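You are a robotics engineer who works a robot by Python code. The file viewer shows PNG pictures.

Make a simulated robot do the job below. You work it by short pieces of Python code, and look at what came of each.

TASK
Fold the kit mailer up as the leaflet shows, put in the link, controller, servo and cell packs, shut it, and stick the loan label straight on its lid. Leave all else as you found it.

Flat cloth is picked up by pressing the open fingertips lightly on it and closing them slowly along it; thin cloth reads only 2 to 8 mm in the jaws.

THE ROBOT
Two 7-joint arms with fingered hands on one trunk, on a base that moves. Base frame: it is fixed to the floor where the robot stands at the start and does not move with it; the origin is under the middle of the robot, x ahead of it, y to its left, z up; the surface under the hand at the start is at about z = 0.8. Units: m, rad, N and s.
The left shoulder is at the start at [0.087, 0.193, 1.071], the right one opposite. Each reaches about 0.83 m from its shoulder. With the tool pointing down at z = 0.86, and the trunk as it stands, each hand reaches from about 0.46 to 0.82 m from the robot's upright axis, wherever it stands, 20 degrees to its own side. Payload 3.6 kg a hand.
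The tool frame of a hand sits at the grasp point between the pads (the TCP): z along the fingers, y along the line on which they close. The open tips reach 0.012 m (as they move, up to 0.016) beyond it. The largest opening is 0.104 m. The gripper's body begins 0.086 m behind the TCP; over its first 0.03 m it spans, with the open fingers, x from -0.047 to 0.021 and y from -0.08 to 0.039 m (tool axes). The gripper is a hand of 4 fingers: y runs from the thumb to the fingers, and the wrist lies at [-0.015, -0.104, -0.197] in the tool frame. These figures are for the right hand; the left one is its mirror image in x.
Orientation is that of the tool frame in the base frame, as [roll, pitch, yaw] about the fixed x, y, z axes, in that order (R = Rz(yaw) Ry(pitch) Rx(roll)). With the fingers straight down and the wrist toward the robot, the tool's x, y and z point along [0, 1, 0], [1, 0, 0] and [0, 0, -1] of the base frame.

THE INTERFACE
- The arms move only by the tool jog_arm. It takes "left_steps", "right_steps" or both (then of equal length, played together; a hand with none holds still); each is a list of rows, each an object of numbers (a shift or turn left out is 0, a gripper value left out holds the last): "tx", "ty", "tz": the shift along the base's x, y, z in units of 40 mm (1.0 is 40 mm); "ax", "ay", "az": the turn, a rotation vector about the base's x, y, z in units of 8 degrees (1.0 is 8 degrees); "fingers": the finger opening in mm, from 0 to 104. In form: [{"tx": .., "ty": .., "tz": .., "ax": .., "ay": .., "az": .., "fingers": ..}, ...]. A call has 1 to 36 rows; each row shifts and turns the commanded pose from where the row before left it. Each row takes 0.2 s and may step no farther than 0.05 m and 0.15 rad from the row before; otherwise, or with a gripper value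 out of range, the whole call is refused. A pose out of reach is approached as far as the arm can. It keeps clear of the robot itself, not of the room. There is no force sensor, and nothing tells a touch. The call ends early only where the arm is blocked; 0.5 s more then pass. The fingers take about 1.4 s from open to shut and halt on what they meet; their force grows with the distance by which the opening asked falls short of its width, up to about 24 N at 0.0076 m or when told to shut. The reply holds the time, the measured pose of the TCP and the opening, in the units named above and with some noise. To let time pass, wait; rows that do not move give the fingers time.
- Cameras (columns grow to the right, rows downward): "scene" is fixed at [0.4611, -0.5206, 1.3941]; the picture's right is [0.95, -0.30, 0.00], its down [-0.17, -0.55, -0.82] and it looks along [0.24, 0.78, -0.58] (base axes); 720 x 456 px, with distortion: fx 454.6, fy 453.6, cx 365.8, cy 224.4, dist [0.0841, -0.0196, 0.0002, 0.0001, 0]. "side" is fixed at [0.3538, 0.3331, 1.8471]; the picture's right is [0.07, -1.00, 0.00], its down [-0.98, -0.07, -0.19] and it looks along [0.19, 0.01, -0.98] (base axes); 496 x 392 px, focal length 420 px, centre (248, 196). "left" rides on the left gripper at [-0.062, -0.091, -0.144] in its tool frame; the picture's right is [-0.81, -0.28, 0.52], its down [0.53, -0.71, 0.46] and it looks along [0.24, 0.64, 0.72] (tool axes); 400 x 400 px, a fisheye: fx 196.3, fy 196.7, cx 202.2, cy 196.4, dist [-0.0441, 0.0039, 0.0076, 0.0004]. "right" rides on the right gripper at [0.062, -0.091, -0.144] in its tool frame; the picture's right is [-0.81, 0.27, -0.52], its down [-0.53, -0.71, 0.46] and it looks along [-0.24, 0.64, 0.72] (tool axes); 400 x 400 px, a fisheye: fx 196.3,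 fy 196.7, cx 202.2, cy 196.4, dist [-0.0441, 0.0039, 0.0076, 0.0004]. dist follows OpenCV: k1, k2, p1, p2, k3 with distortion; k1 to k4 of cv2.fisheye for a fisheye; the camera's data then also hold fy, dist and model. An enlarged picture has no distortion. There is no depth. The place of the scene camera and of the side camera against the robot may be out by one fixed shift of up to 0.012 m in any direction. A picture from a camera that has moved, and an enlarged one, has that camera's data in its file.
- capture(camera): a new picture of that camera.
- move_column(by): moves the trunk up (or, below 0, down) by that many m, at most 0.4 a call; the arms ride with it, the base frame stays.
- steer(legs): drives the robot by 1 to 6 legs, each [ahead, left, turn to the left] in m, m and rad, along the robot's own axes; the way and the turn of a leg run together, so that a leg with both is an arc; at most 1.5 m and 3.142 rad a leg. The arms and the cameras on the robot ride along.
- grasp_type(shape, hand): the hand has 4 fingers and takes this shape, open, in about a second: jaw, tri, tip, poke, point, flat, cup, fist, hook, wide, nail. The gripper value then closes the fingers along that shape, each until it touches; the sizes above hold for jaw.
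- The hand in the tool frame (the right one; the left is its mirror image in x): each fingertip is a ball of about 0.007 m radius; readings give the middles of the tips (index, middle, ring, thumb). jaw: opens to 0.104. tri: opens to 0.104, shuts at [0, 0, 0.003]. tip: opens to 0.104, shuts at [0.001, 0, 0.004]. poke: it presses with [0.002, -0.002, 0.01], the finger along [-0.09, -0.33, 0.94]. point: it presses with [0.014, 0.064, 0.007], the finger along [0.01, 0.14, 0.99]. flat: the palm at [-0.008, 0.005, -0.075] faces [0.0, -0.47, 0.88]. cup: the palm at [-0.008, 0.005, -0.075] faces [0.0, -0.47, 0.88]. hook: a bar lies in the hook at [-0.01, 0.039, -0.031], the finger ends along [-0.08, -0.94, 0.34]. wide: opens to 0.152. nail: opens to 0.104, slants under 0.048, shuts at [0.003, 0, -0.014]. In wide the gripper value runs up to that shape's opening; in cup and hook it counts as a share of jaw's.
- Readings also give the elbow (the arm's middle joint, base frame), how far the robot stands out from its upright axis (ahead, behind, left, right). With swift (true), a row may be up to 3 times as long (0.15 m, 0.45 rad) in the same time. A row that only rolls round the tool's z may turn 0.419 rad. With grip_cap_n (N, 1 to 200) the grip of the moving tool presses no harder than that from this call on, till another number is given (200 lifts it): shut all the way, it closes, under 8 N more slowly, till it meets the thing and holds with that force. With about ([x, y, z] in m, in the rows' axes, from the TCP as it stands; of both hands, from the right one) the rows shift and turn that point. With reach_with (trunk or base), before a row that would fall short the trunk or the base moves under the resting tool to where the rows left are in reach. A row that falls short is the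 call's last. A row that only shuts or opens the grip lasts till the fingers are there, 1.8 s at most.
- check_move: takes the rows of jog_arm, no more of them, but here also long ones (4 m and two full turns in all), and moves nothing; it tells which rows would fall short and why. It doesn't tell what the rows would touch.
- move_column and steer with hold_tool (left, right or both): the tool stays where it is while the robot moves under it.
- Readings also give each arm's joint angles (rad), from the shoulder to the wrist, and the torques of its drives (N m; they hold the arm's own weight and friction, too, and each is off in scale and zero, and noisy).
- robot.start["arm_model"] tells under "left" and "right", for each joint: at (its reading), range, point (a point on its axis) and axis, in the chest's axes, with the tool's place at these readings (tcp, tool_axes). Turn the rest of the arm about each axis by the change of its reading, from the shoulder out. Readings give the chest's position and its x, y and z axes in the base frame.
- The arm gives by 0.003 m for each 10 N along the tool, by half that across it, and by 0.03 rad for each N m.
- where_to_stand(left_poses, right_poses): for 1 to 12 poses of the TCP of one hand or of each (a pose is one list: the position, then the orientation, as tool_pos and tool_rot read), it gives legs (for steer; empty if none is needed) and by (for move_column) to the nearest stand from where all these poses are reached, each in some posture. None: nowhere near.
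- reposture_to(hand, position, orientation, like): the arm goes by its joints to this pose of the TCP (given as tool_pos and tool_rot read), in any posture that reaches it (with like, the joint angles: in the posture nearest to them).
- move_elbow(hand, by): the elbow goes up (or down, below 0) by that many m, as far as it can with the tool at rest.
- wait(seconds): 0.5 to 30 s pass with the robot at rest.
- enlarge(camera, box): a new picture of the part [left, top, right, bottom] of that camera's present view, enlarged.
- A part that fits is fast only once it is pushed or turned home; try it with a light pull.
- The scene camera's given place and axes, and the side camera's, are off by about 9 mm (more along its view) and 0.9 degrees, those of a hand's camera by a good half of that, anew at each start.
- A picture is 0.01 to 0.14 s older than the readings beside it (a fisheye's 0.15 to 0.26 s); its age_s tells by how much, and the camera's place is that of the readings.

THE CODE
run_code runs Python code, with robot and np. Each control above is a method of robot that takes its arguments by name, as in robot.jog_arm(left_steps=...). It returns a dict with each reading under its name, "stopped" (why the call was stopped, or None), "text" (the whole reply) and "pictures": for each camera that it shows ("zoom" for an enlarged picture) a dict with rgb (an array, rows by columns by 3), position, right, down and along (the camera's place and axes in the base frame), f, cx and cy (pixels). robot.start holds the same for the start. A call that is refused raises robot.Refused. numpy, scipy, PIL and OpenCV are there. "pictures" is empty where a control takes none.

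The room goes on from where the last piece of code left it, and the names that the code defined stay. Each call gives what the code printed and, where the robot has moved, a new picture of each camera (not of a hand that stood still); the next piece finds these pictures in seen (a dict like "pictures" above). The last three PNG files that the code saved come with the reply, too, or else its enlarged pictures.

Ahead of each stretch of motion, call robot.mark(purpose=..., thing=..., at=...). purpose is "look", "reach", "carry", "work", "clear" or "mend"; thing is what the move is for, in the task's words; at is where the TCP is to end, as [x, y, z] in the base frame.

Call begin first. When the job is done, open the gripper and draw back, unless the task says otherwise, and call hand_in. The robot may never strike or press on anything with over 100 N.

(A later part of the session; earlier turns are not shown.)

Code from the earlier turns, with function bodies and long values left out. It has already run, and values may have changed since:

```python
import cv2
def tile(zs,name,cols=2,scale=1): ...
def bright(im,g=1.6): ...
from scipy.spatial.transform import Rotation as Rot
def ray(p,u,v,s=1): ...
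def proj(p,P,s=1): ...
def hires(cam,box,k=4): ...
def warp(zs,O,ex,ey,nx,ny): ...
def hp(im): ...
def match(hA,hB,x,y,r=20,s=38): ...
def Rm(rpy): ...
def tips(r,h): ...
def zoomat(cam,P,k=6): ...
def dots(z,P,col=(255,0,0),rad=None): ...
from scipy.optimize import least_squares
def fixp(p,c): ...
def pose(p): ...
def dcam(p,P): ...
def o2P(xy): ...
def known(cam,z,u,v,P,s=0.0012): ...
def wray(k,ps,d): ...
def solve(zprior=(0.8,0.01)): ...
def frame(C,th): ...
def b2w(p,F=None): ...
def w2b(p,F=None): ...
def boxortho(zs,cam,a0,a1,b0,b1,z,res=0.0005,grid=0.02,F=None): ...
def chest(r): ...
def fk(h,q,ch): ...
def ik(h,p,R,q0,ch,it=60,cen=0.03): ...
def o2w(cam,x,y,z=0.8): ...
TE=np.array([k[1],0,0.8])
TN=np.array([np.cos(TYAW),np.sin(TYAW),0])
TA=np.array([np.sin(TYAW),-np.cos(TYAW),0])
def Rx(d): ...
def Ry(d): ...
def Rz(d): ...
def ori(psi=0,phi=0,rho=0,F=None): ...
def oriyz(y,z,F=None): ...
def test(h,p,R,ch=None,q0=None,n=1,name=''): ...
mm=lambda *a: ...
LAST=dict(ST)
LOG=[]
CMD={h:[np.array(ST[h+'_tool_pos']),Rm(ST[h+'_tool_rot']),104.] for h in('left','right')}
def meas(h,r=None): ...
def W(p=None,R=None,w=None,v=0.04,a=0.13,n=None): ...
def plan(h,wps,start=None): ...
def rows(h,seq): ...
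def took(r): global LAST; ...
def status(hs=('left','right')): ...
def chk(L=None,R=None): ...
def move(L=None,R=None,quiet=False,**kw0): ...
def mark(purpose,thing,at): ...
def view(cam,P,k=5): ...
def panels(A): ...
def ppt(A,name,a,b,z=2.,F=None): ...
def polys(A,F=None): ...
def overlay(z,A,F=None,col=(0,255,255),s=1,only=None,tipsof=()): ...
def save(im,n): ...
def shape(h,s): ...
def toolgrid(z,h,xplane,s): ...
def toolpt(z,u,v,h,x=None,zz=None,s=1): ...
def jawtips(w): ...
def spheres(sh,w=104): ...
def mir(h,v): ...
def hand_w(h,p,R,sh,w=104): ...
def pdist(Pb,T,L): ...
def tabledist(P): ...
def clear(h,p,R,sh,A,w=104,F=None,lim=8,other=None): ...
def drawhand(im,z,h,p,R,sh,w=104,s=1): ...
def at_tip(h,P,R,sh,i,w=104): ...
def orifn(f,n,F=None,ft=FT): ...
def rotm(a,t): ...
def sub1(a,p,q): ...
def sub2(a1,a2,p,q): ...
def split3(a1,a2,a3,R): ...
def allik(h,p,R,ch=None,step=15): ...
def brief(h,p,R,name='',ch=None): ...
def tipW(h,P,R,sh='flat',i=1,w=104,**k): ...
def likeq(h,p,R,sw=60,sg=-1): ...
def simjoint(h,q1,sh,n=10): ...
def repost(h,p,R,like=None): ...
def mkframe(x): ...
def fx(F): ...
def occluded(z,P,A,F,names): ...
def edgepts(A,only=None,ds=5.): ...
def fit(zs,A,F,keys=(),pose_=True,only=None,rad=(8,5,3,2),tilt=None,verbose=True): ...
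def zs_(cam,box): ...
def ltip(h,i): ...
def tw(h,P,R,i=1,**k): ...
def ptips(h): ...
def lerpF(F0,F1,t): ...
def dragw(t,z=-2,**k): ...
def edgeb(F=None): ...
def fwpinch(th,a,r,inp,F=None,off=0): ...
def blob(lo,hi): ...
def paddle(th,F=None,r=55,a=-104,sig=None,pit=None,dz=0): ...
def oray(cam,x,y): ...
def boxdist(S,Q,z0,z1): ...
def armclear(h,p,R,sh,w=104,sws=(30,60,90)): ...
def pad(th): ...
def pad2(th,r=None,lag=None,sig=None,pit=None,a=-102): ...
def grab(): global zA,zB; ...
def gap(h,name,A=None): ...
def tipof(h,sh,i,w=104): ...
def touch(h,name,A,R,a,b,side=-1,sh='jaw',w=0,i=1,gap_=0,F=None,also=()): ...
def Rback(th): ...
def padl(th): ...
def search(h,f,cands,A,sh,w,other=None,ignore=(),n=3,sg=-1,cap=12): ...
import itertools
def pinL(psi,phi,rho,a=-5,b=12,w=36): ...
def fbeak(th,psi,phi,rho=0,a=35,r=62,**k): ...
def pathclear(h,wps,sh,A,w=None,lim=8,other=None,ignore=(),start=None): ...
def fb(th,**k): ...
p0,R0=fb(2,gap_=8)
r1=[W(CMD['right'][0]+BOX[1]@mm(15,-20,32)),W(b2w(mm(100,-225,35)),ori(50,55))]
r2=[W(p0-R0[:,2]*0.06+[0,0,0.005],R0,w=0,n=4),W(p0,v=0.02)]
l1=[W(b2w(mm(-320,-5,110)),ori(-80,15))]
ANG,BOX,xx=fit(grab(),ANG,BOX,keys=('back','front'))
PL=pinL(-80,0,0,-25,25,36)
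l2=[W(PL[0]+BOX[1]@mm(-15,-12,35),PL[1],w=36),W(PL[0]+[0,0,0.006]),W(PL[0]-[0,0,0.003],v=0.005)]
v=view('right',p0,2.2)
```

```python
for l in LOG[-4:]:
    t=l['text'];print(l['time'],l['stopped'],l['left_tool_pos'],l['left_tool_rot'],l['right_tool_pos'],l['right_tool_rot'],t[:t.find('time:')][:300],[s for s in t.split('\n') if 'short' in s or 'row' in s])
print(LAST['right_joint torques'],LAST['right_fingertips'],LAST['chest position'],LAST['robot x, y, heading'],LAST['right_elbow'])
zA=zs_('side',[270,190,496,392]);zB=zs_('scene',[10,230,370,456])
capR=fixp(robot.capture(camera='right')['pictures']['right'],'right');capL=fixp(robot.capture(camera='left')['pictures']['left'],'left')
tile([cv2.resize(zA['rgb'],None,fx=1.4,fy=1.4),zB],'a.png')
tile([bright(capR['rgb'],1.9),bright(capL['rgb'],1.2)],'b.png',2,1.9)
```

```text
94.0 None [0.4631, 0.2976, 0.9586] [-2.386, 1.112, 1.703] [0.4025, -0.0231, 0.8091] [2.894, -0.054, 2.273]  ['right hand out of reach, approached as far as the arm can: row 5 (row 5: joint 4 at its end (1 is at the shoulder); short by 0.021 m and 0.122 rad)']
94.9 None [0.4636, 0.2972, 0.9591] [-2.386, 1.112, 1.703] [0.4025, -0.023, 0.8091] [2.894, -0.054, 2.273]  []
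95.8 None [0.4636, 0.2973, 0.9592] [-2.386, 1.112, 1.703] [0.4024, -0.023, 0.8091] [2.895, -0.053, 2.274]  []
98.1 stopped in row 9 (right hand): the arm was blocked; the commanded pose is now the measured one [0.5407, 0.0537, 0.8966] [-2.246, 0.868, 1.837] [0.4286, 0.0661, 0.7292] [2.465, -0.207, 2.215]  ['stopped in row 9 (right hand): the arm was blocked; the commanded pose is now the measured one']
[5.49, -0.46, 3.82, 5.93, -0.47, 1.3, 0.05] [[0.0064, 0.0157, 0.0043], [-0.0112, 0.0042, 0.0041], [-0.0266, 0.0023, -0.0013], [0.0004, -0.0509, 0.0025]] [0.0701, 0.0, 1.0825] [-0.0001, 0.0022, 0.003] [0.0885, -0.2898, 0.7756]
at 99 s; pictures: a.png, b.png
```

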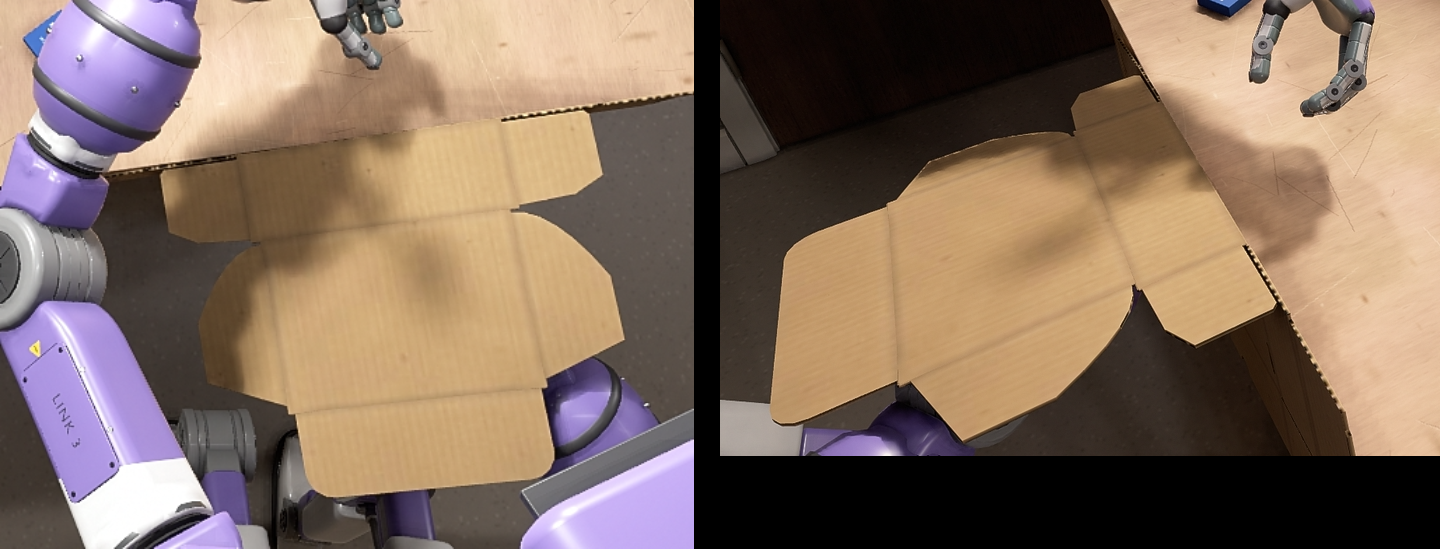

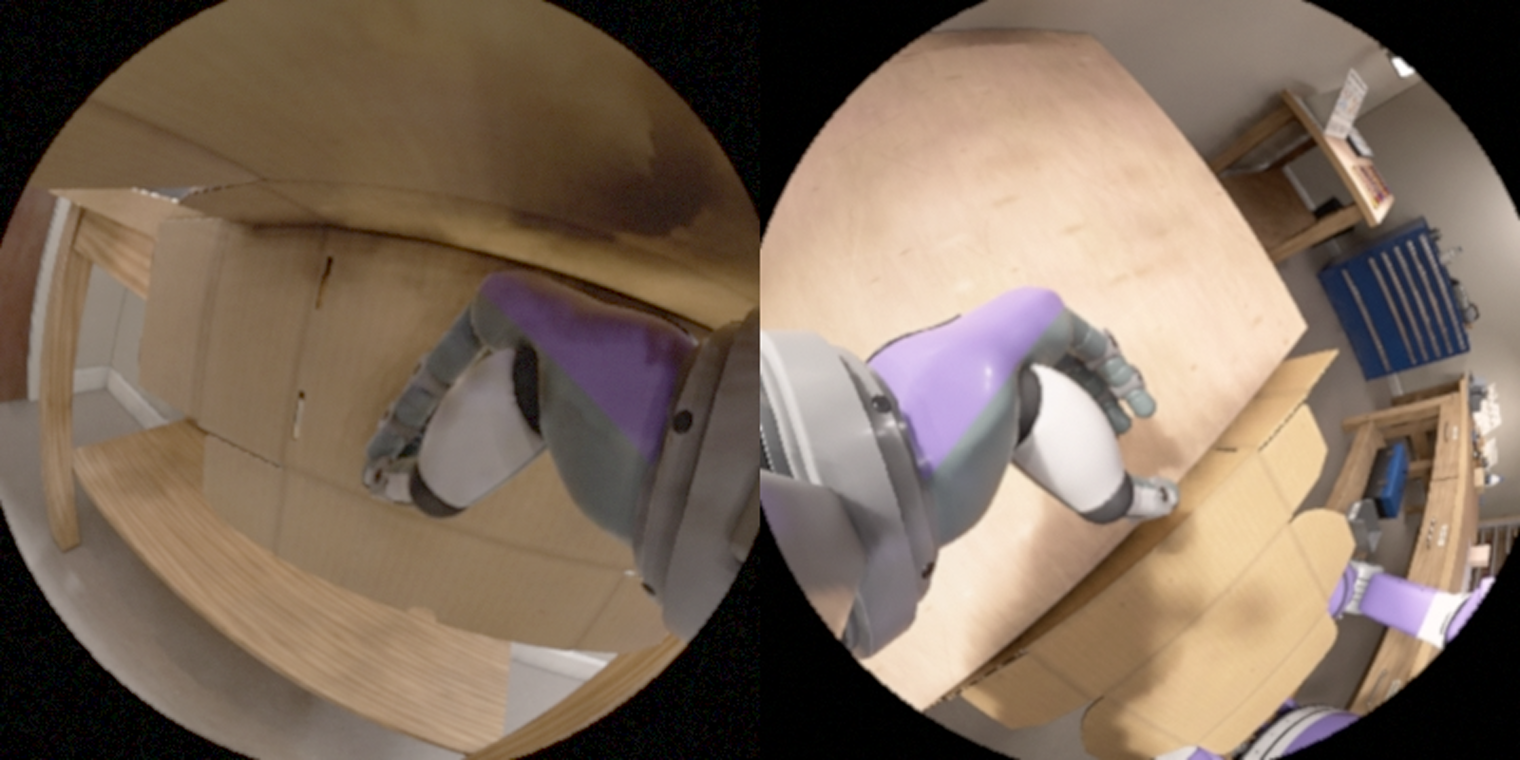

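```python
class Halt(Exception): pass
def sync(hs=('left','right')):
    for h in hs: CMD[h][0],CMD[h][1]=meas(h)
def move(L=None,R=None,quiet=False,pre=True,tol=0.014,**kw0):
    sq={h:(w if isinstance(w[0],tuple) else plan(h,w)) for h,w in(('left',L),('right',R)) if w}
    n=max(len(s) for s in sq.values())
    for h in sq:
        sq[h]=sq[h]+[sq[h][-1]]*(n-len(sq[h]));p,R_=meas(h)
        if np.linalg.norm(p-CMD[h][0])>tol or Rot.from_matrix(R_@CMD[h][1].T).magnitude()>0.1: raise Halt(h+' is not where commanded')
    for i in range(0,n,36):
        kw={h+'_steps':rows(h,s[i:i+36]) for h,s in sq.items()}
        if pre:
            t=robot.check_move(**kw)['text']
            if 'short' in t: raise Halt('not moved: '+t[:t.find('fingertips')][:500])
        r=robot.jog_arm(**kw,**kw0);took(r)
        for h,s in sq.items(): CMD[h]=list(s[i:i+36][-1])
        bad=[s for s in r['text'].split('\n') if 'short' in s or 'out of reach' in s or 'stopped' in s]
        if r['stopped'] or bad:
            sync(tuple(sq));status(tuple(sq));raise Halt(str(bad))
    if not quiet: status(tuple(sq))
    return r
def fit6(zs,A,F,keys=(),only=None,rad=(8,5,3,2),verbose=True):
    A=dict(A);E=edgepts(A,only);names=np.array([e[0] for e in E]);X=np.array([[*e[1],1,1] for e in E]);X2=np.array([[*(e[1]+e[2]),1,1] for e in E])
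    def un(x): return {**A,**dict(zip(keys,x[6:]))},(F[0]+x[:3]/1000,Rot.from_rotvec(np.radians(x[3:6])).as_matrix()@F[1])
    def wp(x,X):
        A_,F_=un(x);pn=panels(A_);P=np.zeros((len(X),3))
        for k in set(names): P[names==k]=(X[names==k]@pn[k][0].T)[:,:3]
        return b2w(P/1000,F_)
    x=np.r_[np.zeros(6),[A.get(k,0.) for k in keys]]
    ims=[cv2.GaussianBlur(cv2.cvtColor(z['rgb'],cv2.COLOR_RGB2LAB).astype(np.float32)*[1,4,4],(0,0),0.8).astype(np.float32) for z in zs]
    for r_ in rad:
        obs=[];A_,F_=un(x);P=wp(x,X);P2=wp(x,X2)
        for z,im in zip(zs,ims):
            uv=proj(z,P);t=proj(z,P2)-uv;t/=np.linalg.norm(t,axis=1,keepdims=True)+1e-9;n=np.c_[-t[:,1],t[:,0]]
            dep=np.linalg.norm(P-z['position'],axis=1);sc=z['f']/dep/1000;s=np.linspace(-1,1,41)
            Q=uv[:,None]+n[:,None]*(s[None]*r_*sc[:,None])[...,None];h_,w_=im.shape[:2]
            ok=(Q[...,0].min(1)>1)&(Q[...,1].min(1)>1)&(Q[...,0].max(1)<w_-2)&(Q[...,1].max(1)<h_-2)&~occluded(z,P,A_,F_,names)&((P-z['position'])@z['along']>0.02)
            o=z['position'];tt=(0.8-o[2])/(P[:,2]-o[2]);Xp=o+(P-o)*tt[:,None];ok&=~((tt>0)&(tt<0.99)&((Xp-TE)@TN>0))
            smp=lambda Q:cv2.remap(im,Q[...,0].astype(np.float32),Q[...,1].astype(np.float32),cv2.INTER_LINEAR)
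            G=np.linalg.norm(sum(smp(Q+n[:,None]+k*t[:,None])-smp(Q-n[:,None]+k*t[:,None]) for k in(-2,0,2))/3,axis=2)
            G=np.minimum(G,60+0.1*G)*(1-0.3*s**2);j=G.argmax(1);ok&=(G.max(1)>9)&(j>0)&(j<40)
            obs.append((z,ok,Q[np.arange(len(Q)),j],n,sc))
        xs=x.copy()
        def f(x):
            P=wp(x,X);return np.concatenate([(((proj(z,P)-q)*n).sum(1)/sc)[ok] for z,ok,q,n,sc in obs]+[(x-xs)*0.05])
        sol=least_squares(f,x,loss='cauchy',f_scale=max(0.7,r_/5));x=sol.x
    if verbose: print('fit6',x.round(1),keys,'med',np.median(abs(sol.fun)).round(2),{str(k):int(sum((o[1]&(names==k)).sum() for o in obs)) for k in sorted(set(names))})
    return un(x)
def fitpts(obs,A,F,keys):
    def un(x): return {**A,**dict(zip(keys,x[6:]))},(F[0]+x[:3]/1000,Rot.from_rotvec(np.radians(x[3:6])).as_matrix()@F[1])
    x0=np.r_[np.zeros(6),[A.get(k,0.) for k in keys]]
    def f(x):
        A_,F_=un(x);r=[]
        for z,s,uv,nm,a,b in obs:
            o,d=ray(z,*uv,s);r+=list(np.cross(ppt(A_,nm,a,b,1,F_)-o,d)*1000)
        return np.r_[r,(x-x0)*0.02]
    sol=least_squares(f,x0);print('pts',sol.x.round(1),keys,np.linalg.norm(sol.fun[:3*len(obs)].reshape(-1,3),axis=1).round(1));return un(sol.x)
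TF=(TE,np.array([TA,TN,[0,0,1.]]).T)
def t2w(*v): return b2w(mm(*v),TF)
def w2t(P): return w2b(P,TF)*1000
Fh=(t2w(0,-2,-76),TF[1]@Rx(90))
obs=[(zA,1.4,(237,156),'back',-115.5,78),(zA,1.4,(502,120),'back',115.5,78),(zA,1.4,(517,209),'back',115.5,154.5),(zA,1.4,(289,414),'lid',-107,303.5),(zA,1.4,(546,387),'lid',107,303.5),(zA,1.4,(624,339),'wingR',176,272),(zA,1.4,(603,175),'ebR',188,136),(zA,1.4,(168,233),'ebL',-188,136),
(zB,1,(525,245),'back',115.5,78),(zB,1,(417,289),'back',115.5,154.5),(zB,1,(178,386),'lid',107,303.5),(zB,1,(168,203),'lid',-107,303.5),(zB,1,(243,441),'wingR',176,272),(zB,1,(477,346),'ebR',188,136),(zB,1,(358,94),'ebL',-188,136),
(capR,1.9,(329,280),'base',-112,40),(capR,1.9,(300,415),'base',-112,-40),(capR,1.9,(281,467),'base',-117,-77),(capR,1.9,(420,612),'front',0,-146),(capR,1.9,(632,573),'base',117,-77),(capR,1.9,(155,220),'inL',-279,70.5)]
AH,FH=fitpts(obs,{'back':85},Fh,('back','lid','wingL','wingR','ebL','ebR','front','outL'))
AH,FH=fit6([zA,zB,capR],AH,FH,('back','lid','tuck','wingL','wingR','ebL','ebR','front','outL'),rad=(5,3,2))
def where(A,F):
    for nm,a,b in(('base',-118,76.5),('base',118,76.5),('base',0,-76.5),('front',0,-155),('back',0,154.5),('lid',0,303.5),('ebL',-188,110),('wingL',-176,245)): print(nm,a,b,w2t(ppt(A,nm,a,b,1,F)).round(0),end='; ')
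    print()
where(AH,FH);took(robot.wait(seconds=0.5));print(w2t(tips(LAST,'right')).round(0),LAST['right_joint torques']);print(clear('right',*meas('right'),'jaw',AH,w=0,F=FH,lim=15))
tile([overlay(zB,AH,FH),bright(overlay(capR,AH,FH,s=1.14),1.7)],'a.png')
```

```text
pts [ -6.9  32.2  41.8 -10.7  -2.   -0.2  91.3   0.2   0.    0.3   4.6   0.3   1.6   3.8] ('back', 'lid', 'wingL', 'wingR', 'ebL', 'ebR', 'front', 'outL') [1.3 0.5 2.4 1.3 0.7 0.4 0.4 1.3 1.9 0.4 0.6 0.7 0.6 1.6 1.7 3.1 1.9 0.7 2.5 1.9 1.5]
fit6 [ 0.6  0.4  0.4  0.1 -0.6  0.2 91.1 -0.7  1.  11.1  1.   4.8 -0.4  1.1  1.3] ('back', 'lid', 'tuck', 'wingL', 'wingR', 'ebL', 'ebR', 'front', 'outL') med 0.23 {'ebL': 104, 'ebR': 76, 'efL': 38, 'efR': 14, 'front': 65, 'inL': 69, 'inR': 67, 'outL': 36, 'outR': 42, 'tuck': 128, 'wingL': 94, 'wingR': 84}
base -118 76.5 [-164.   -3.   19.]; base 118 76.5 [68. -3. 64.]; base 0 -76.5 [ -19.   -2. -109.]; front 0 -155 [  -4.   -3. -186.]; back 0 154.5 [-48. -81.  39.]; lid 0 303.5 [ -48. -230.   37.]; ebL -188 110 [-231.  -36.   -1.]; wingL -176 245 [-217. -171.   -8.]; 
[[-78. -36. -75.]
 [-64. -29. -76.]
 [-51. -18. -76.]
 [-71. -40. -81.]] [6.07, -0.53, 3.99, 5.82, -0.32, 1.09, 0.05]
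{('base', 0): 13.5, ('base', 1): 6.2, ('base', 2): 0.6, ('base', 10): 12.8, ('base', 11): 2.3, ('base', 12): -4.4, ('back', 20): 11.3, ('lid', 20): 14.1, ('lid', 21): -9.6, ('lid', 22): 12.9, ('tuck', 21): 2.0, ('wingR', 21): -3.8, ('table', 12): -0.9}
at 100 s; pictures: scene, right, left, side, a.png
```

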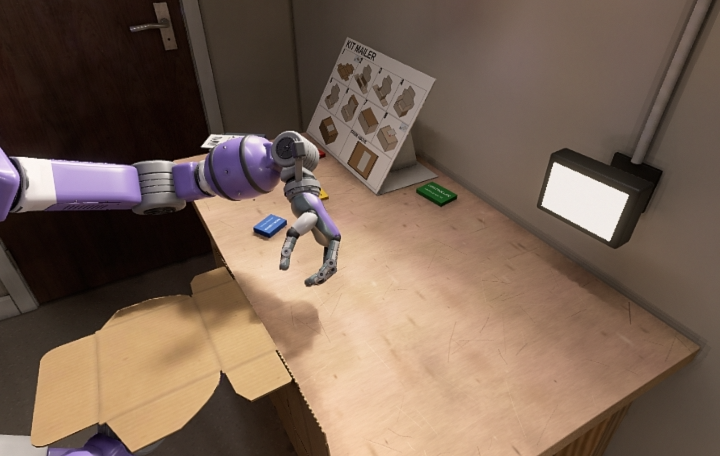

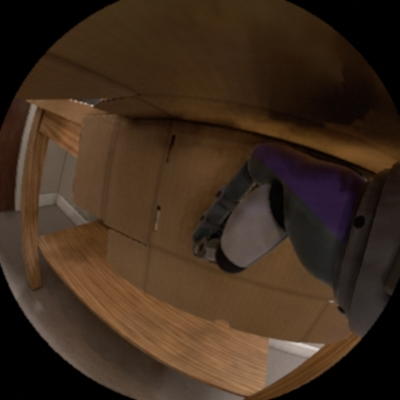

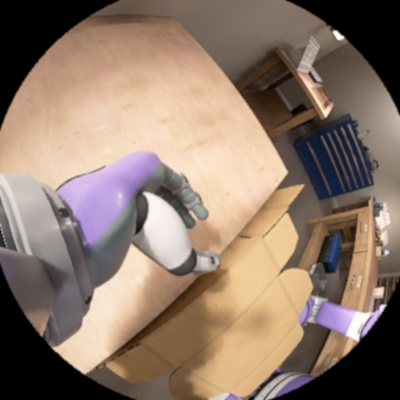

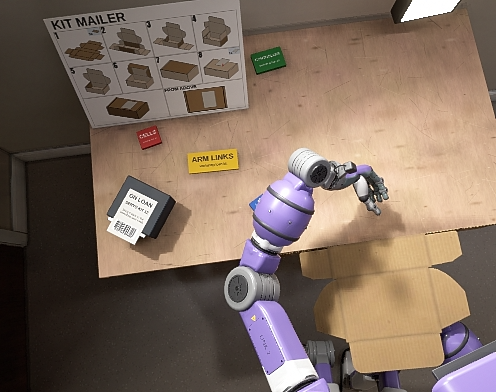

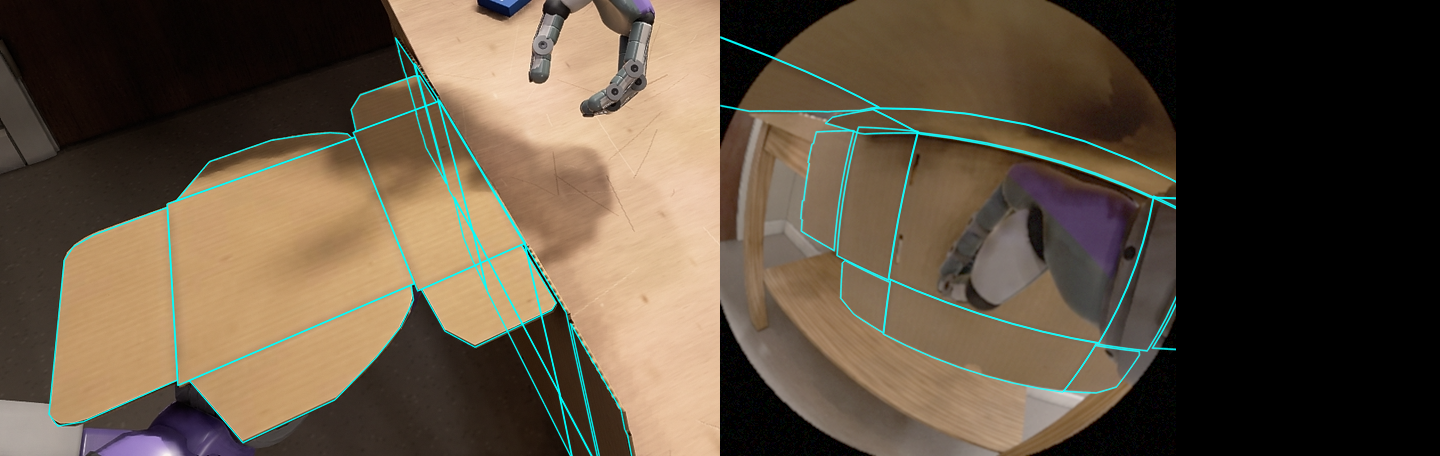

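```python
sync();CMD['right'][2]=0.;CMD['left'][2]=36.;status()
def oriT(psi,phi,rho=0): return ori(psi,phi,rho,TF)
Pw=ppt(AH,'wingL',-142,243,1,FH);print(w2t(Pw))
for tilt in(0,10,20):
  for gam in(-15,0,20):
    R=oriT(-90+gam,90-tilt);brief('left',Pw,R,'%d %d'%(tilt,gam))
def hang(beta,s,t0,roll=0,off=3.):
    """blank leaning on the table edge: beta 0 = base vertical, 90 = flat; s = distance from the back crease to the edge"""
    R=TF[1]@Ry(-roll)@Rx(90-beta)
    E=t2w(t0,0,0)+R[:,2]*off/1000*(1 if beta<89 else 0)
    return E+R[:,1]*(s-76.5)/1000,R
where(AH,hang(0,42,-40,11))
```

```text
left box [-26.2  38.5  96.4] err(box) [0. 0. 0.] rot err [0. 0. 0.] w 0.0338 q [ 1.56  0.54 -0.67  1.36  1.71 -1.51  0.74]
right box [-75.9 -63.3 -71.5] err(box) [0. 0. 0.] rot err [0. 0. 0.] w 0.0035 q [ 0.54  0.39 -0.73  2.13 -0.01 -0.52  0.49]
t 99.8 stopped None
[-185.072  -169.2151    4.7444]
0 -15 wr [0.3  0.34 0.7 ] | q6+ sw 30..150 best 90 m0.40 [ 0.5  0.9 -0.6  1.6 -0.1  1.6  0.9] | q6- sw 30..135 best 45 m0.22 [ 0.3  0.4  0.1  1.6  2.6 -1.8 -1.7]
0 0 wr [0.24 0.34 0.7 ] | q6+ sw 15..150 best 90 m0.53 [ 0.2  0.9 -0.4  1.7 -0.1  1.5  0.8] | q6- sw 15..135 best 45 m0.27 [ 0.1  0.3  0.2  1.7  2.6 -1.7 -1.8]
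0 20 wr [0.18 0.32 0.7 ] | q6+ sw 0..150 best 75 m0.64 [-0.1  0.5  0.   1.9 -0.2  1.4  0.8] | q6- sw 0..150 best 30 m0.33 [ 0.  -0.1  0.5  1.9  2.4 -1.7 -1.8]
10 -15 wr [0.3  0.36 0.74] | q6+ sw 30..135 best 105 m0.55 [ 0.6  1.2 -0.9  1.8  0.   1.5  0.7] | q6- sw 30..135 best 45 m0.27 [ 0.2  0.4  0.2  1.8  2.5 -1.7 -1.6]
10 0 wr [0.24 0.36 0.74] | q6+ sw 15..150 best 90 m0.65 [ 0.   0.9 -0.2  1.9 -0.2  1.3  0.9] | q6- sw 15..135 best 45 m0.40 [ 0.1  0.3  0.3  1.9  2.5 -1.6 -1.7]
10 20 wr [0.17 0.34 0.74] | q6+ sw 15..150 best 60 m0.51 [-0.2  0.3  0.3  2.  -0.6  1.3  1.2] | q6- sw 15..150 best 45 m0.47 [-0.1  0.1  0.4  2.   2.4 -1.5 -1.8]
20 -15 wr [0.3  0.37 0.77] | q6+ sw 30..150 best 90 m0.64 [ 0.3  1.1 -0.3  1.9 -0.3  1.4  1. ] | q6- sw 30..150 best 60 m0.35 [ 0.2  0.7  0.1  1.9  2.5 -1.5 -1.7]
20 0 wr [0.24 0.37 0.77] | q6+ sw 15..150 best 60 m0.53 [-0.   0.5  0.2  2.  -0.7  1.4  1.4] | q6- sw 15..135 best 45 m0.45 [ 0.1  0.3  0.4  2.   2.3 -1.6 -1.6]
20 20 wr [0.17 0.34 0.77] | q6+ sw 15..150 best 45 m0.38 [-0.1  0.1  0.5  2.1 -0.9  1.4  1.5] | q6- sw 15..150 best 45 m0.38 [-0.1  0.1  0.5  2.1  2.2 -1.4 -1.7]
base -118 76.5 [-164.   -4.   19.]; base 118 76.5 [68. -4. 64.]; base 0 -76.5 [ -19.   -4. -109.]; front 0 -155 [  -4.   -6. -186.]; back 0 154.5 [-48. -82.  40.]; lid 0 303.5 [ -48. -231.   39.]; ebL -188 110 [-231.  -37.   -1.]; wingL -176 245 [-217. -172.   -7.];
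at 100 s; pictures: none, as the robot has not moved
```

```python
def pathclear(h,wps,sh,A,w=None,lim=8,other=None,ignore=(),start=None,F=None):
    worst={}
    for n,(p,R,w_) in enumerate(plan(h,wps,start)):
        for k,v in clear(h,p,R,sh,A,w=w_ if w is None else w,lim=lim,other=other,F=F).items():
            if k[0] not in ignore and v<worst.get(k[0],(99,))[0]: worst[k[0]]=(v,k[1:],n)
    print(h,'worst',worst);return min([v[0] for v in worst.values()]+[lim])
Rw=oriT(-90,87)
wl=[W(t2w(-270,-120,115),oriT(-85,50),w=52),W(t2w(-268,-168,5),Rw),W(Pw+[0,0,-0.002],v=0.025)]
c=pathclear('left',wl,'jaw',AH,F=FH,lim=15,other=('right',*meas('right'),'jaw',0))
mark('mend','kit mailer',Pw)
if c>2:
    move(L=wl);print(w2t(tips(LAST,'left')).round(0),w2t(tips(LAST,'right')).round(0))
    zA=zs_('side',[200,190,496,392]);zB=zs_('scene',[10,230,370,456]);capR=fixp(robot.capture(camera='right')['pictures']['right'],'right')
    AH,FH=fit6([zA,zB,capR],AH,FH,('back','wingL'),rad=(8,5,3,2));save(overlay(zB,AH,FH,tipsof=['left']),'a.png')
```

```text
left worst {}
left box [-202.5 -190.9    1.5] err(box) [ 0.4 -1.8 -1.2] rot err [0.2 0.2 0.1] w 0.0506 q [ 0.14  0.21  0.32  1.77  2.47 -1.73 -1.69]
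t 105.0 stopped None
[[-179. -177.   33.]
 [-179. -160.   34.]
 [-183. -143.   34.]
 [-183. -171.  -32.]] [[-78. -36. -75.]
 [-64. -29. -76.]
 [-51. -18. -76.]
 [-71. -40. -81.]]
fit6 [ 0.2  0.2 -0.3  0.3 -0.9  0.  90.2 11.7] ('back', 'wingL') med 0.2 {'ebL': 108, 'ebR': 76, 'efL': 37, 'efR': 15, 'front': 66, 'inL': 111, 'inR': 71, 'outL': 42, 'outR': 40, 'tuck': 128, 'wingL': 83, 'wingR': 84}
at 105 s; pictures: scene, left, side, a.png
```

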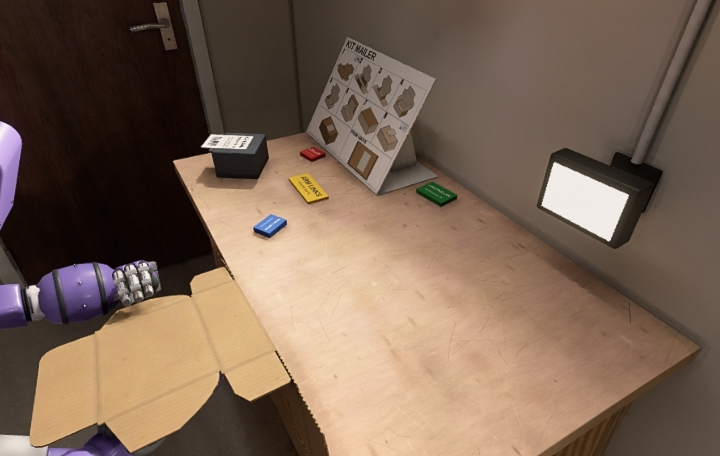

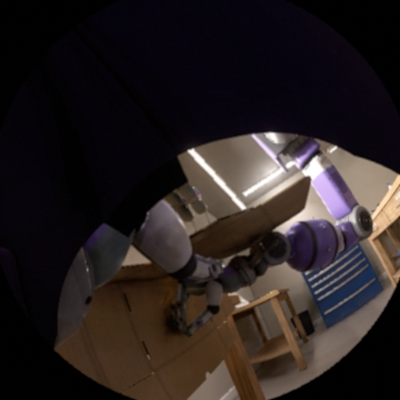

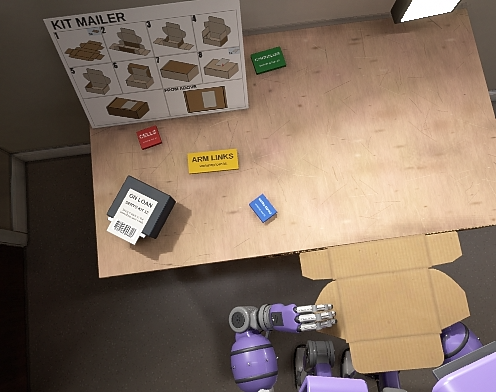

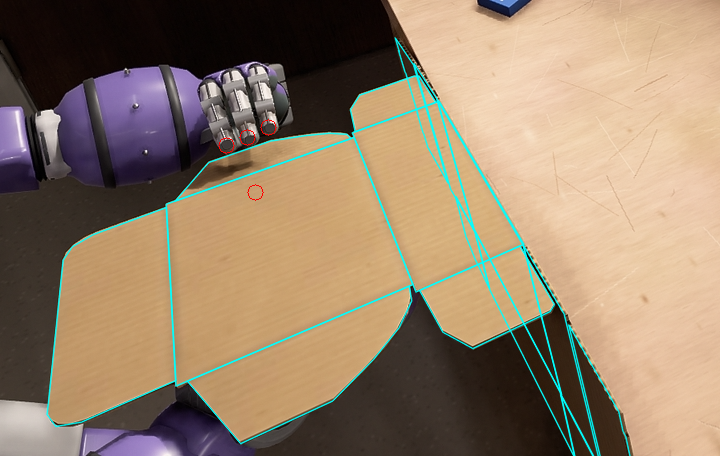

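```python
Pw=ppt(AH,'wingL',-134,243,1,FH)
move(L=[W(Pw,w=14,n=4),W(w=0),W(n=3)]);print(w2t(tips(LAST,'left')).round(0))
zA=zs_('side',[200,190,496,392]);zB=zs_('scene',[10,230,370,456]);capR=fixp(robot.capture(camera='right')['pictures']['right'],'right')
AH,FH=fit6([zA,zB,capR],AH,FH,('back','wingL'),rad=(12,8,5,3,2));where(AH,FH);save(overlay(zB,AH,FH,tipsof=['left'],s=0.7),'a.png')
def seat(F,A,R,a,gb=0.,gw=0.):
    pn=panels(A);x=np.array([a,0,60.])
    for _ in range(6):
        S,r_,g=hand_w('right',b2w(x/1000,F),R,'jaw',0);Pb=w2b(S,F)*1000
        x[2]-=(Pb[:,2]-r_).min()-2-gb
        k=g<21;x[1]+=(75.5-Pb[k,1]-r_[k]).min()-gw
    return b2w(x/1000,F),R
A0={'back':90,'wingL':3}
stages=[(0,50,-44,7,45,20),(0,62,-40,3,58,45),(0,78,-35,0,66,60),(6,100,-25,0,64,60),(22,118,-10,0,54,60),(45,128,5,0,38,60),(68,130,20,0,24,60),(89.5,128,30,0,12,60)]
def stage(beta,s,t0,roll,phi,a):
    F=hang(beta,s,t0,roll);pr,Rr_=seat(F,A0,oriT(28,phi),a,gb=1 if beta<80 else 4)
    T=panels(A0)['wingL'][0];pl_=ppt(A0,'wingL',-134,243,1,F)
    Rl_=F[1]@Rx(-90)@TF[1].T@oriT(-90,87)@np.eye(3)
    Rl_=Rot.from_rotvec(F[1][:,1]*np.radians(0)).as_matrix()@Rl_
    return F,(pl_,Rl_),(pr,Rr_)
for st in stages:
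    F,l_,r_=stage(*st);print(st,w2t(r_[0]).round(0),clear('right',*r_,'jaw',A0,w=0,F=F,lim=3),clear('left',*l_,'jaw',A0,w=0,F=F,lim=-1));brief('right',*r_,'R');brief('left',*l_,'L')
print(w2t(CMD['right'][0]),w2b(CMD['right'][0],FH)*1000)
```

```text
left box [-195.2 -191.9    7.4] err(box) [ 0.7 -1.3  0.1] rot err [0.4 0.2 0.2] w 0.0039 q [ 0.13  0.19  0.31  1.8   2.46 -1.71 -1.68]
t 107.5 stopped None
[[-174. -176.   14.]
 [-173. -161.   14.]
 [-178. -143.   14.]
 [-176. -171.    2.]]
fit6 [ 0.2 -0.5 -2.  -0.5 -0.5 -0.1 89.5  3. ] ('back', 'wingL') med 0.22 {'ebL': 112, 'ebR': 76, 'efL': 39, 'efR': 25, 'front': 67, 'inL': 115, 'inR': 71, 'outL': 51, 'outR': 48, 'tuck': 127, 'wingL': 77, 'wingR': 84}
base -118 76.5 [-164.   -4.   15.]; base 118 76.5 [68. -5. 62.]; base 0 -76.5 [ -18.   -0. -111.]; front 0 -155 [  -2.    0. -188.]; back 0 154.5 [-48. -82.  37.]; lid 0 303.5 [ -49. -231.   36.]; ebL -188 110 [-231.  -37.   -5.]; wingL -176 245 [-221. -172.   -2.]; 
(0, 50, -44, 7, 45, 20) [-19. -32. -39.] {('base', 2): 2.2, ('base', 12): 1.0, ('back', 20): -0.0, ('lid', 20): 1.0, ('wingR', 21): -8.3} {('wingL', 0): -1.1, ('wingL', 1): -1.2}
R wr [ 0.28 -0.14  0.83] | q6+ sw -30..120 best 0 m0.29 [ 0.3  0.1 -0.3  2.2 -2.4  0.6  2.4] | q6- sw -30..120 best 0 m0.29 [ 0.3  0.1 -0.3  2.2  0.8 -0.6 -0.7]
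L wr [0.25 0.33 0.71] | q6+ sw 15..150 best 90 m0.53 [ 0.2  0.9 -0.4  1.8  0.   1.5  0.7] | q6- sw 15..120 best 30 m0.27 [ 0.2  0.1  0.3  1.8  2.5 -1.7 -1.6]
(0, 62, -40, 3, 58, 45) [  6. -30. -17.] {('base', 2): 1.0, ('back', 11): 1.2, ('back', 20): 0.8, ('lid', 20): 0.0} {('wingL', 0): -1.1, ('wingL', 1): -1.2}
R wr [ 0.28 -0.16  0.8 ] | q6+ sw -30..120 best 0 m0.36 [ 0.2  0.1 -0.1  2.2 -1.7  0.6  1.8] | q6- sw -30..120 best 0 m0.36 [ 0.2  0.1 -0.1  2.2  1.4 -0.6 -1.3]
L wr [0.24 0.34 0.75] | q6+ sw 0..135 best 60 m0.57 [ 0.   0.5  0.1  1.9 -0.4  1.4  1.2] | q6- sw 0..120 best 30 m0.35 [ 0.1  0.1  0.4  1.9  2.5 -1.7 -1.5]
(0, 78, -35, 0, 66, 60) [ 25. -29.   5.] {('base', 2): 1.0, ('back', 11): -0.0, ('back', 20): 1.0, ('lid', 11): 0.4, ('lid', 20): 0.6, ('ebR', 20): 0.6, ('wingR', 20): 1.0} {('wingL', 0): -1.1, ('wingL', 1): -1.2}
R wr [ 0.29 -0.18  0.79] | q6+ sw -15..135 best 0 m0.40 [ 0.2  0.  -0.   2.1 -1.4  0.6  1.5] | q6- sw -15..135 best 0 m0.40 [ 0.2  0.  -0.   2.1  1.7 -0.6 -1.6]
L wr [0.25 0.33 0.78] | q6+ sw 0..150 best 45 m0.45 [ 0.   0.4  0.3  2.1 -0.5  1.4  1.5] | q6- sw 0..120 best 30 m0.39 [ 0.1  0.2  0.4  2.1  2.5 -1.6 -1.5]
(6, 100, -25, 0, 64, 60) [ 35. -25.  33.] {('base', 2): 1.0, ('back', 11): 0.1, ('back', 12): 3.0, ('back', 20): 0.4, ('lid', 11): 0.0, ('lid', 20): 1.1, ('ebR', 20): 0.4, ('wingR', 20): 0.7} {('wingL', 0): -1.1, ('wingL', 1): -1.2}
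R wr [ 0.29 -0.19  0.83] | q6+ sw -15..135 best 0 m0.30 [ 0.3 -0.   0.   2.2 -1.6  0.7  1.8] | q6- sw -15..135 best 0 m0.30 [ 0.3 -0.   0.   2.2  1.5 -0.7 -1.3]
L wr [0.25 0.32 0.82] | q6+ sw -15..150 best 15 m0.32 [ 0.2 -0.   0.5  2.2 -0.8  1.5  2. ] | q6- sw -15..135 best 15 m0.32 [ 0.2 -0.   0.5  2.2  2.3 -1.5 -1.1]
(22, 118, -10, 0, 54, 60) [50. -5. 57.] {('base', 2): 1.0, ('back', 12): 2.1, ('back', 20): 0.9, ('lid', 11): 1.6, ('lid', 12): 2.5, ('lid', 20): 1.0, ('ebR', 20): 2.0, ('wingR', 20): 0.0} {('wingL', 0): -1.1, ('wingL', 1): -1.2}
R wr [ 0.32 -0.2   0.89] | q6+ sw -15..135 best 0 m0.19 [ 0.4 -0.   0.   2.3 -2.1  0.9  2.3] | q6- sw -15..135 best 0 m0.19 [ 0.4 -0.   0.   2.3  1.1 -0.9 -0.8]
L wr [0.27 0.31 0.88] | q6+ sw -15..150 best 0 m0.18 [ 0.4 -0.1  0.6  2.3 -1.   1.4  2.5] | q6- sw -15..150 best 0 m0.18 [ 0.4 -0.1  0.6  2.3  2.1 -1.4 -0.6]
(45, 128, 5, 0, 38, 60) [65. 31. 62.] {('base', 1): 2.6, ('base', 2): 1.0, ('back', 12): 2.3, ('lid', 12): 1.4, ('lid', 20): 0.0, ('wingR', 20): 0.5} {('wingL', 0): -1.1, ('wingL', 1): -1.2}
R wr [ 0.37 -0.2   0.95] | q6+ sw -15..135 best 0 m0.24 [ 0.7  0.   0.   2.3 -2.4  1.3  2.6] | q6- sw -15..135 best 0 m0.24 [ 0.7  0.   0.   2.3  0.7 -1.3 -0.5]
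L wr [0.32 0.31 0.93] | q6+ sw 30..150 best 45 m0.20 [ 0.4  0.7  0.1  2.3 -0.8  0.5  2.6] | q6- sw -30..150 best -15 m0.20 [ 0.7 -0.2  0.6  2.3  1.7 -1.4  0. ]
(68, 130, 20, 0, 24, 60) [80. 66. 47.] {('base', 1): 1.0, ('base', 2): 2.2, ('back', 12): 0.0, ('lid', 12): 0.9, ('lid', 20): 1.0} {('wingL', 0): -1.1, ('wingL', 1): -1.2}
R wr [ 0.43 -0.19  0.98] | q6+ sw -15..135 best 75 m0.42 [ 1.6  0.9 -1.1  2.1 -2.4  0.7 -2.6] | q6- sw -15..135 best 15 m0.42 [ 1.   0.2 -0.2  2.1  0.7 -1.4 -0.2]
L wr [0.38 0.3  0.96] | q6+ sw -30..150 best 75 m0.36 [ 0.9  1.2 -0.5  2.1  0.5  0.2  1.9] | q6- sw -30..150 best 0 m0.36 [ 0.8  0.1  0.4  2.1  1.4 -1.1  0.5]
(89.5, 128, 30, 0, 12, 60) [90. 84. 18.] {('back', 12): 0.0} {('wingL', 0): -1.1, ('wingL', 1): -1.2}
R wr [ 0.47 -0.17  0.99] | q6+ sw -15..120 best 105 m0.59 [ 2.3  0.8 -2.   1.9 -2.2  0.5 -2.3] | q6- sw -15..135 best 30 m0.60 [ 1.1  0.4 -0.4  1.9  0.7 -1.4 -0.1]
L wr [0.44 0.31 0.95] | q6+ sw -30..150 best 15 m0.59 [ 0.9  0.3  0.1  1.9 -1.8  1.  -2.3] | q6- sw -30..150 best 15 m0.59 [ 0.9  0.3  0.1  1.9  1.4 -1.   0.8]
[-74.6881 -28.7216 -71.5   ] [-47.8009 -25.5653  28.4347]
at 108 s; pictures: scene, left, side, a.png
```

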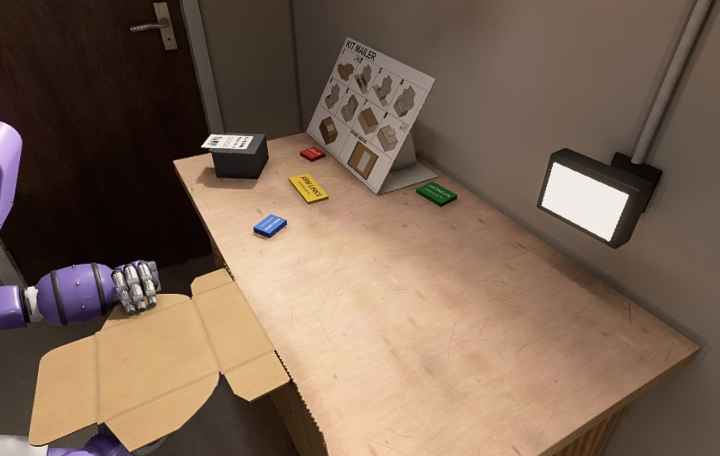

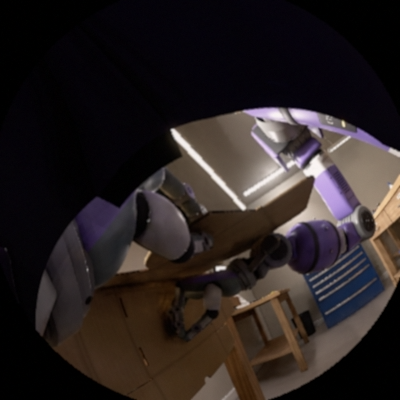

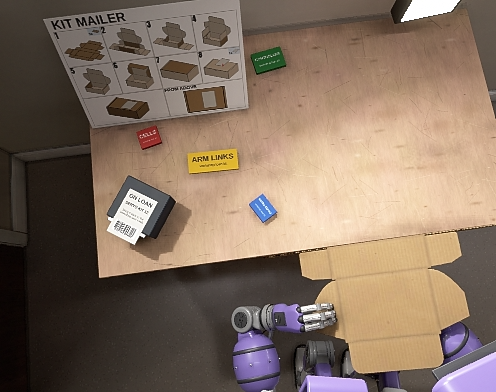

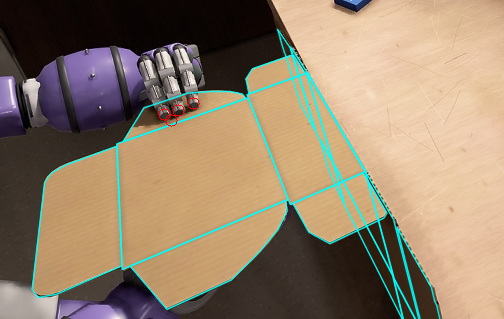

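```python
stages=[(0,47,-46,9,47,-20),(0,60,-42,4,58,15),(0,78,-35,0,66,35),(6,100,-25,0,64,35),(22,118,-10,0,54,35),(45,128,5,0,38,35),(68,130,20,0,24,35),(89.5,128,30,0,12,35)]
def seg(i0,i1,n):
    L=[];R=[]
    for i in range(i0,i1):
        for t in (np.arange(1,n+1)/n if i>0 else [1.]):
            st=np.array(stages[i],float) if i==0 else np.array(stages[i-1])*(1-t)+np.array(stages[i])*t
            F,l_,r_=stage(*st);k=3 if i==0 else 1;L.append(W(*l_,n=k,a=.149));R.append(W(*r_,n=k,a=.149))
    return L,R,F
L_,R_,F=seg(0,4,3);print(len(plan('left',L_)),len(plan('right',R_)),w2t(R_[0]['p']),w2t(L_[0]['p']))
mark('mend','kit mailer',R_[-1]['p'])
move(L=L_,R=R_)
def grabH():
    global zA,zB,capR
    zA=zs_('side',[230,150,496,392]);zB=zs_('scene',[0,160,450,456]);capR=fixp(robot.capture(camera='right')['pictures']['right'],'right');return [zA,zB,capR]
AH,FH=fit6(grabH(),{**AH,**A0},F,('back','lid','wingL'),rad=(20,14,8,5,3,2));where(AH,FH);where(A0,F);save(overlay(zB,AH,FH,tipsof=['left'],s=0.9),'a.png')
```

```text
12 12 [-59.1252 -31.3418 -44.9797] [-185.4451 -170.5      24.0692]
left box [-174.5 -182.   115.9] err(box) [1.2 0.4 0. ] rot err [ 0.3  0.4 -0.1] w 0.003 q [ 0.08  0.27  0.32  2.2   2.52 -1.33 -1.4 ]
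right box [ 12.3 -72.1  32.6] err(box) [ 3.6 -2.   0.1] rot err [ 0.3 -0.   0.4] w 0.0035 q [ 0.4   0.56 -0.47  2.22 -0.09  0.02  0.49]
t 111.0 stopped None
fit6 [ -3.6  -6.  -15.8  -4.5   1.4   0.7  83.2   0.4   0.6] ('back', 'lid', 'wingL') med 0.22 {'ebL': 113, 'ebR': 76, 'efL': 44, 'efR': 20, 'front': 56, 'inL': 117, 'inR': 47, 'outL': 40, 'outR': 43, 'tuck': 118, 'wingL': 81, 'wingR': 79}
base -118 76.5 [-143.    3.   75.]; base 118 76.5 [92.  6. 92.]; base 0 -76.5 [-14. -17. -68.]; front 0 -155 [  -8.  -30. -145.]; back 0 154.5 [-26. -71. 104.]; lid 0 303.5 [ -27. -215.  142.]; ebL -188 110 [-212.  -32.   73.]; wingL -176 245 [-202. -161.  113.]; 
base -118 76.5 [-143.    6.  100.]; base 118 76.5 [ 93.   6. 100.]; base 0 -76.5 [-25. -10. -52.]; front 0 -155 [ -25.  -18. -130.]; back 0 154.5 [-25. -71. 108.]; lid 0 303.5 [ -25. -219.  124.]; ebL -188 110 [-213.  -27.  103.]; wingL -176 245 [-201. -161.  114.];
at 111 s; pictures: scene, right, left, side, a.png
```

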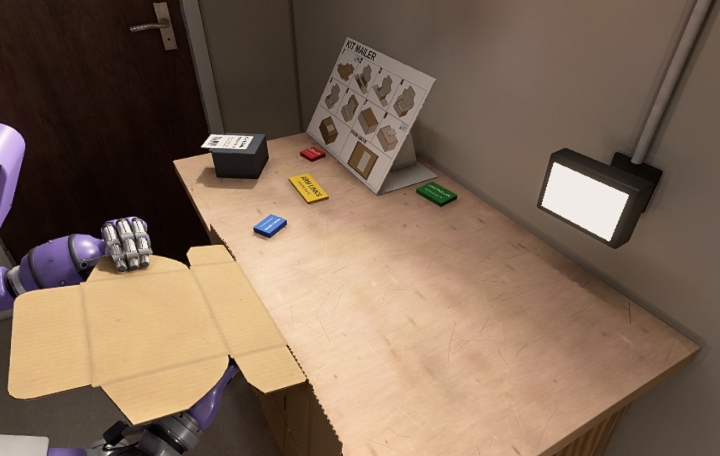

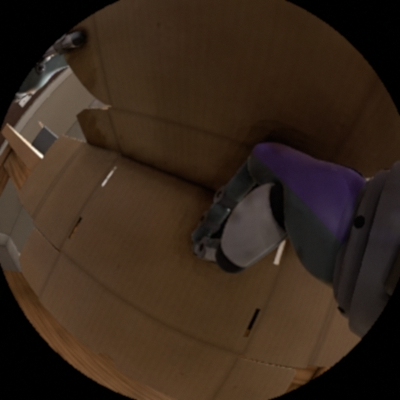

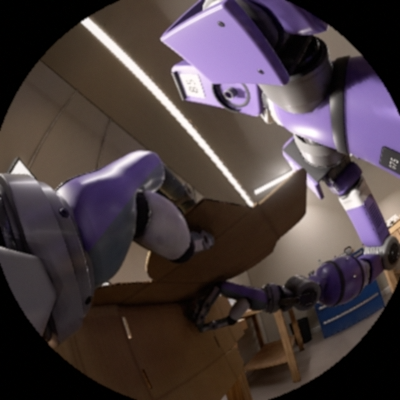

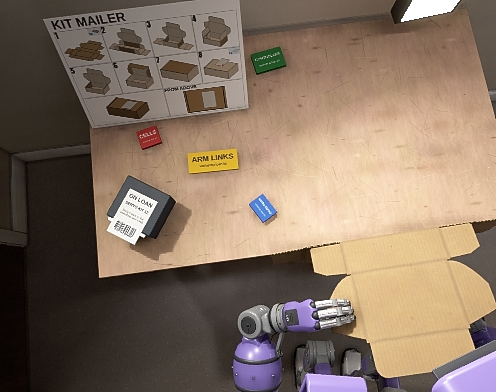

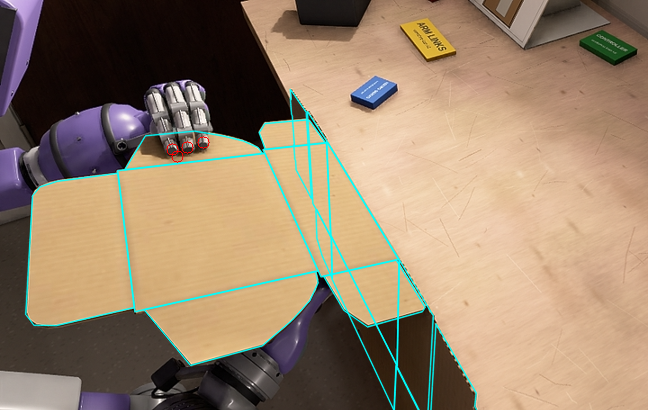

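```python
A0={'back':87,'wingL':1}
stages[4:]=[(22,120,-10,0,64,35),(45,130,5,0,54,35),(68,132,20,0,38,35),(89.5,130,30,0,20,35)]
L_,R_,F=seg(4,6,4);mark('mend','kit mailer',R_[-1]['p'])
move(L=L_,R=R_)
zA=zs_('side',[230,150,496,392]);zB=zs_('scene',[30,120,500,456]);capR=fixp(robot.capture(camera='right')['pictures']['right'],'right')
AH,FH=fit6([zA,zB,capR],{**AH,**A0},F,('back','lid','wingL'),rad=(20,14,8,5,3,2));where(AH,FH);where(A0,F);save(overlay(zB,AH,FH,tipsof=['left'],s=0.8),'a.png')
```

```text
left box [-126.3  -49.4  217. ] err(box) [ 2.7  1.2 -1.2] rot err [0.2 0.1 0. ] w 0.0028 q [ 0.43  0.71  0.11  2.3   2.41 -0.46 -0.51]
right box [49.7 -4.1 75.4] err(box) [2.6 0.2 1.3] rot err [-0.1  0.3  0.4] w 0.0035 q [ 0.86  0.75 -0.62  2.2   0.16 -0.33  0.61]
t 113.7 stopped None
fit6 [-4.4 -3.5 -5.7 -1.3  0.7  1.7 82.5  0.4  1.3] ('back', 'lid', 'wingL') med 0.26 {'ebL': 101, 'ebR': 78, 'efL': 68, 'efR': 10, 'front': 25, 'inL': 112, 'inR': 26, 'outL': 63, 'outR': 41, 'tuck': 107, 'wingL': 93, 'wingR': 62}
base -118 76.5 [-113.   81.   86.]; base 118 76.5 [123.  89.  90.]; base 0 -76.5 [ 10. -25. -18.]; front 0 -155 [ 13. -82. -72.]; back 0 154.5 [  5.  39. 151.]; lid 0 303.5 [  5. -51. 270.]; ebL -188 110 [-183.   54.  108.]; wingL -176 245 [-171.  -22.  219.]; 
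base -118 76.5 [-113.   89.   95.]; base 118 76.5 [123.  89.  95.]; base 0 -76.5 [  5. -19. -13.]; front 0 -155 [  5. -75. -69.]; back 0 154.5 [  5.  37. 153.]; lid 0 303.5 [  5. -63. 263.]; ebL -188 110 [-183.   67.  120.]; wingL -176 245 [-171.  -25.  219.];
at 114 s; pictures: scene, right, left, side, a.png
```

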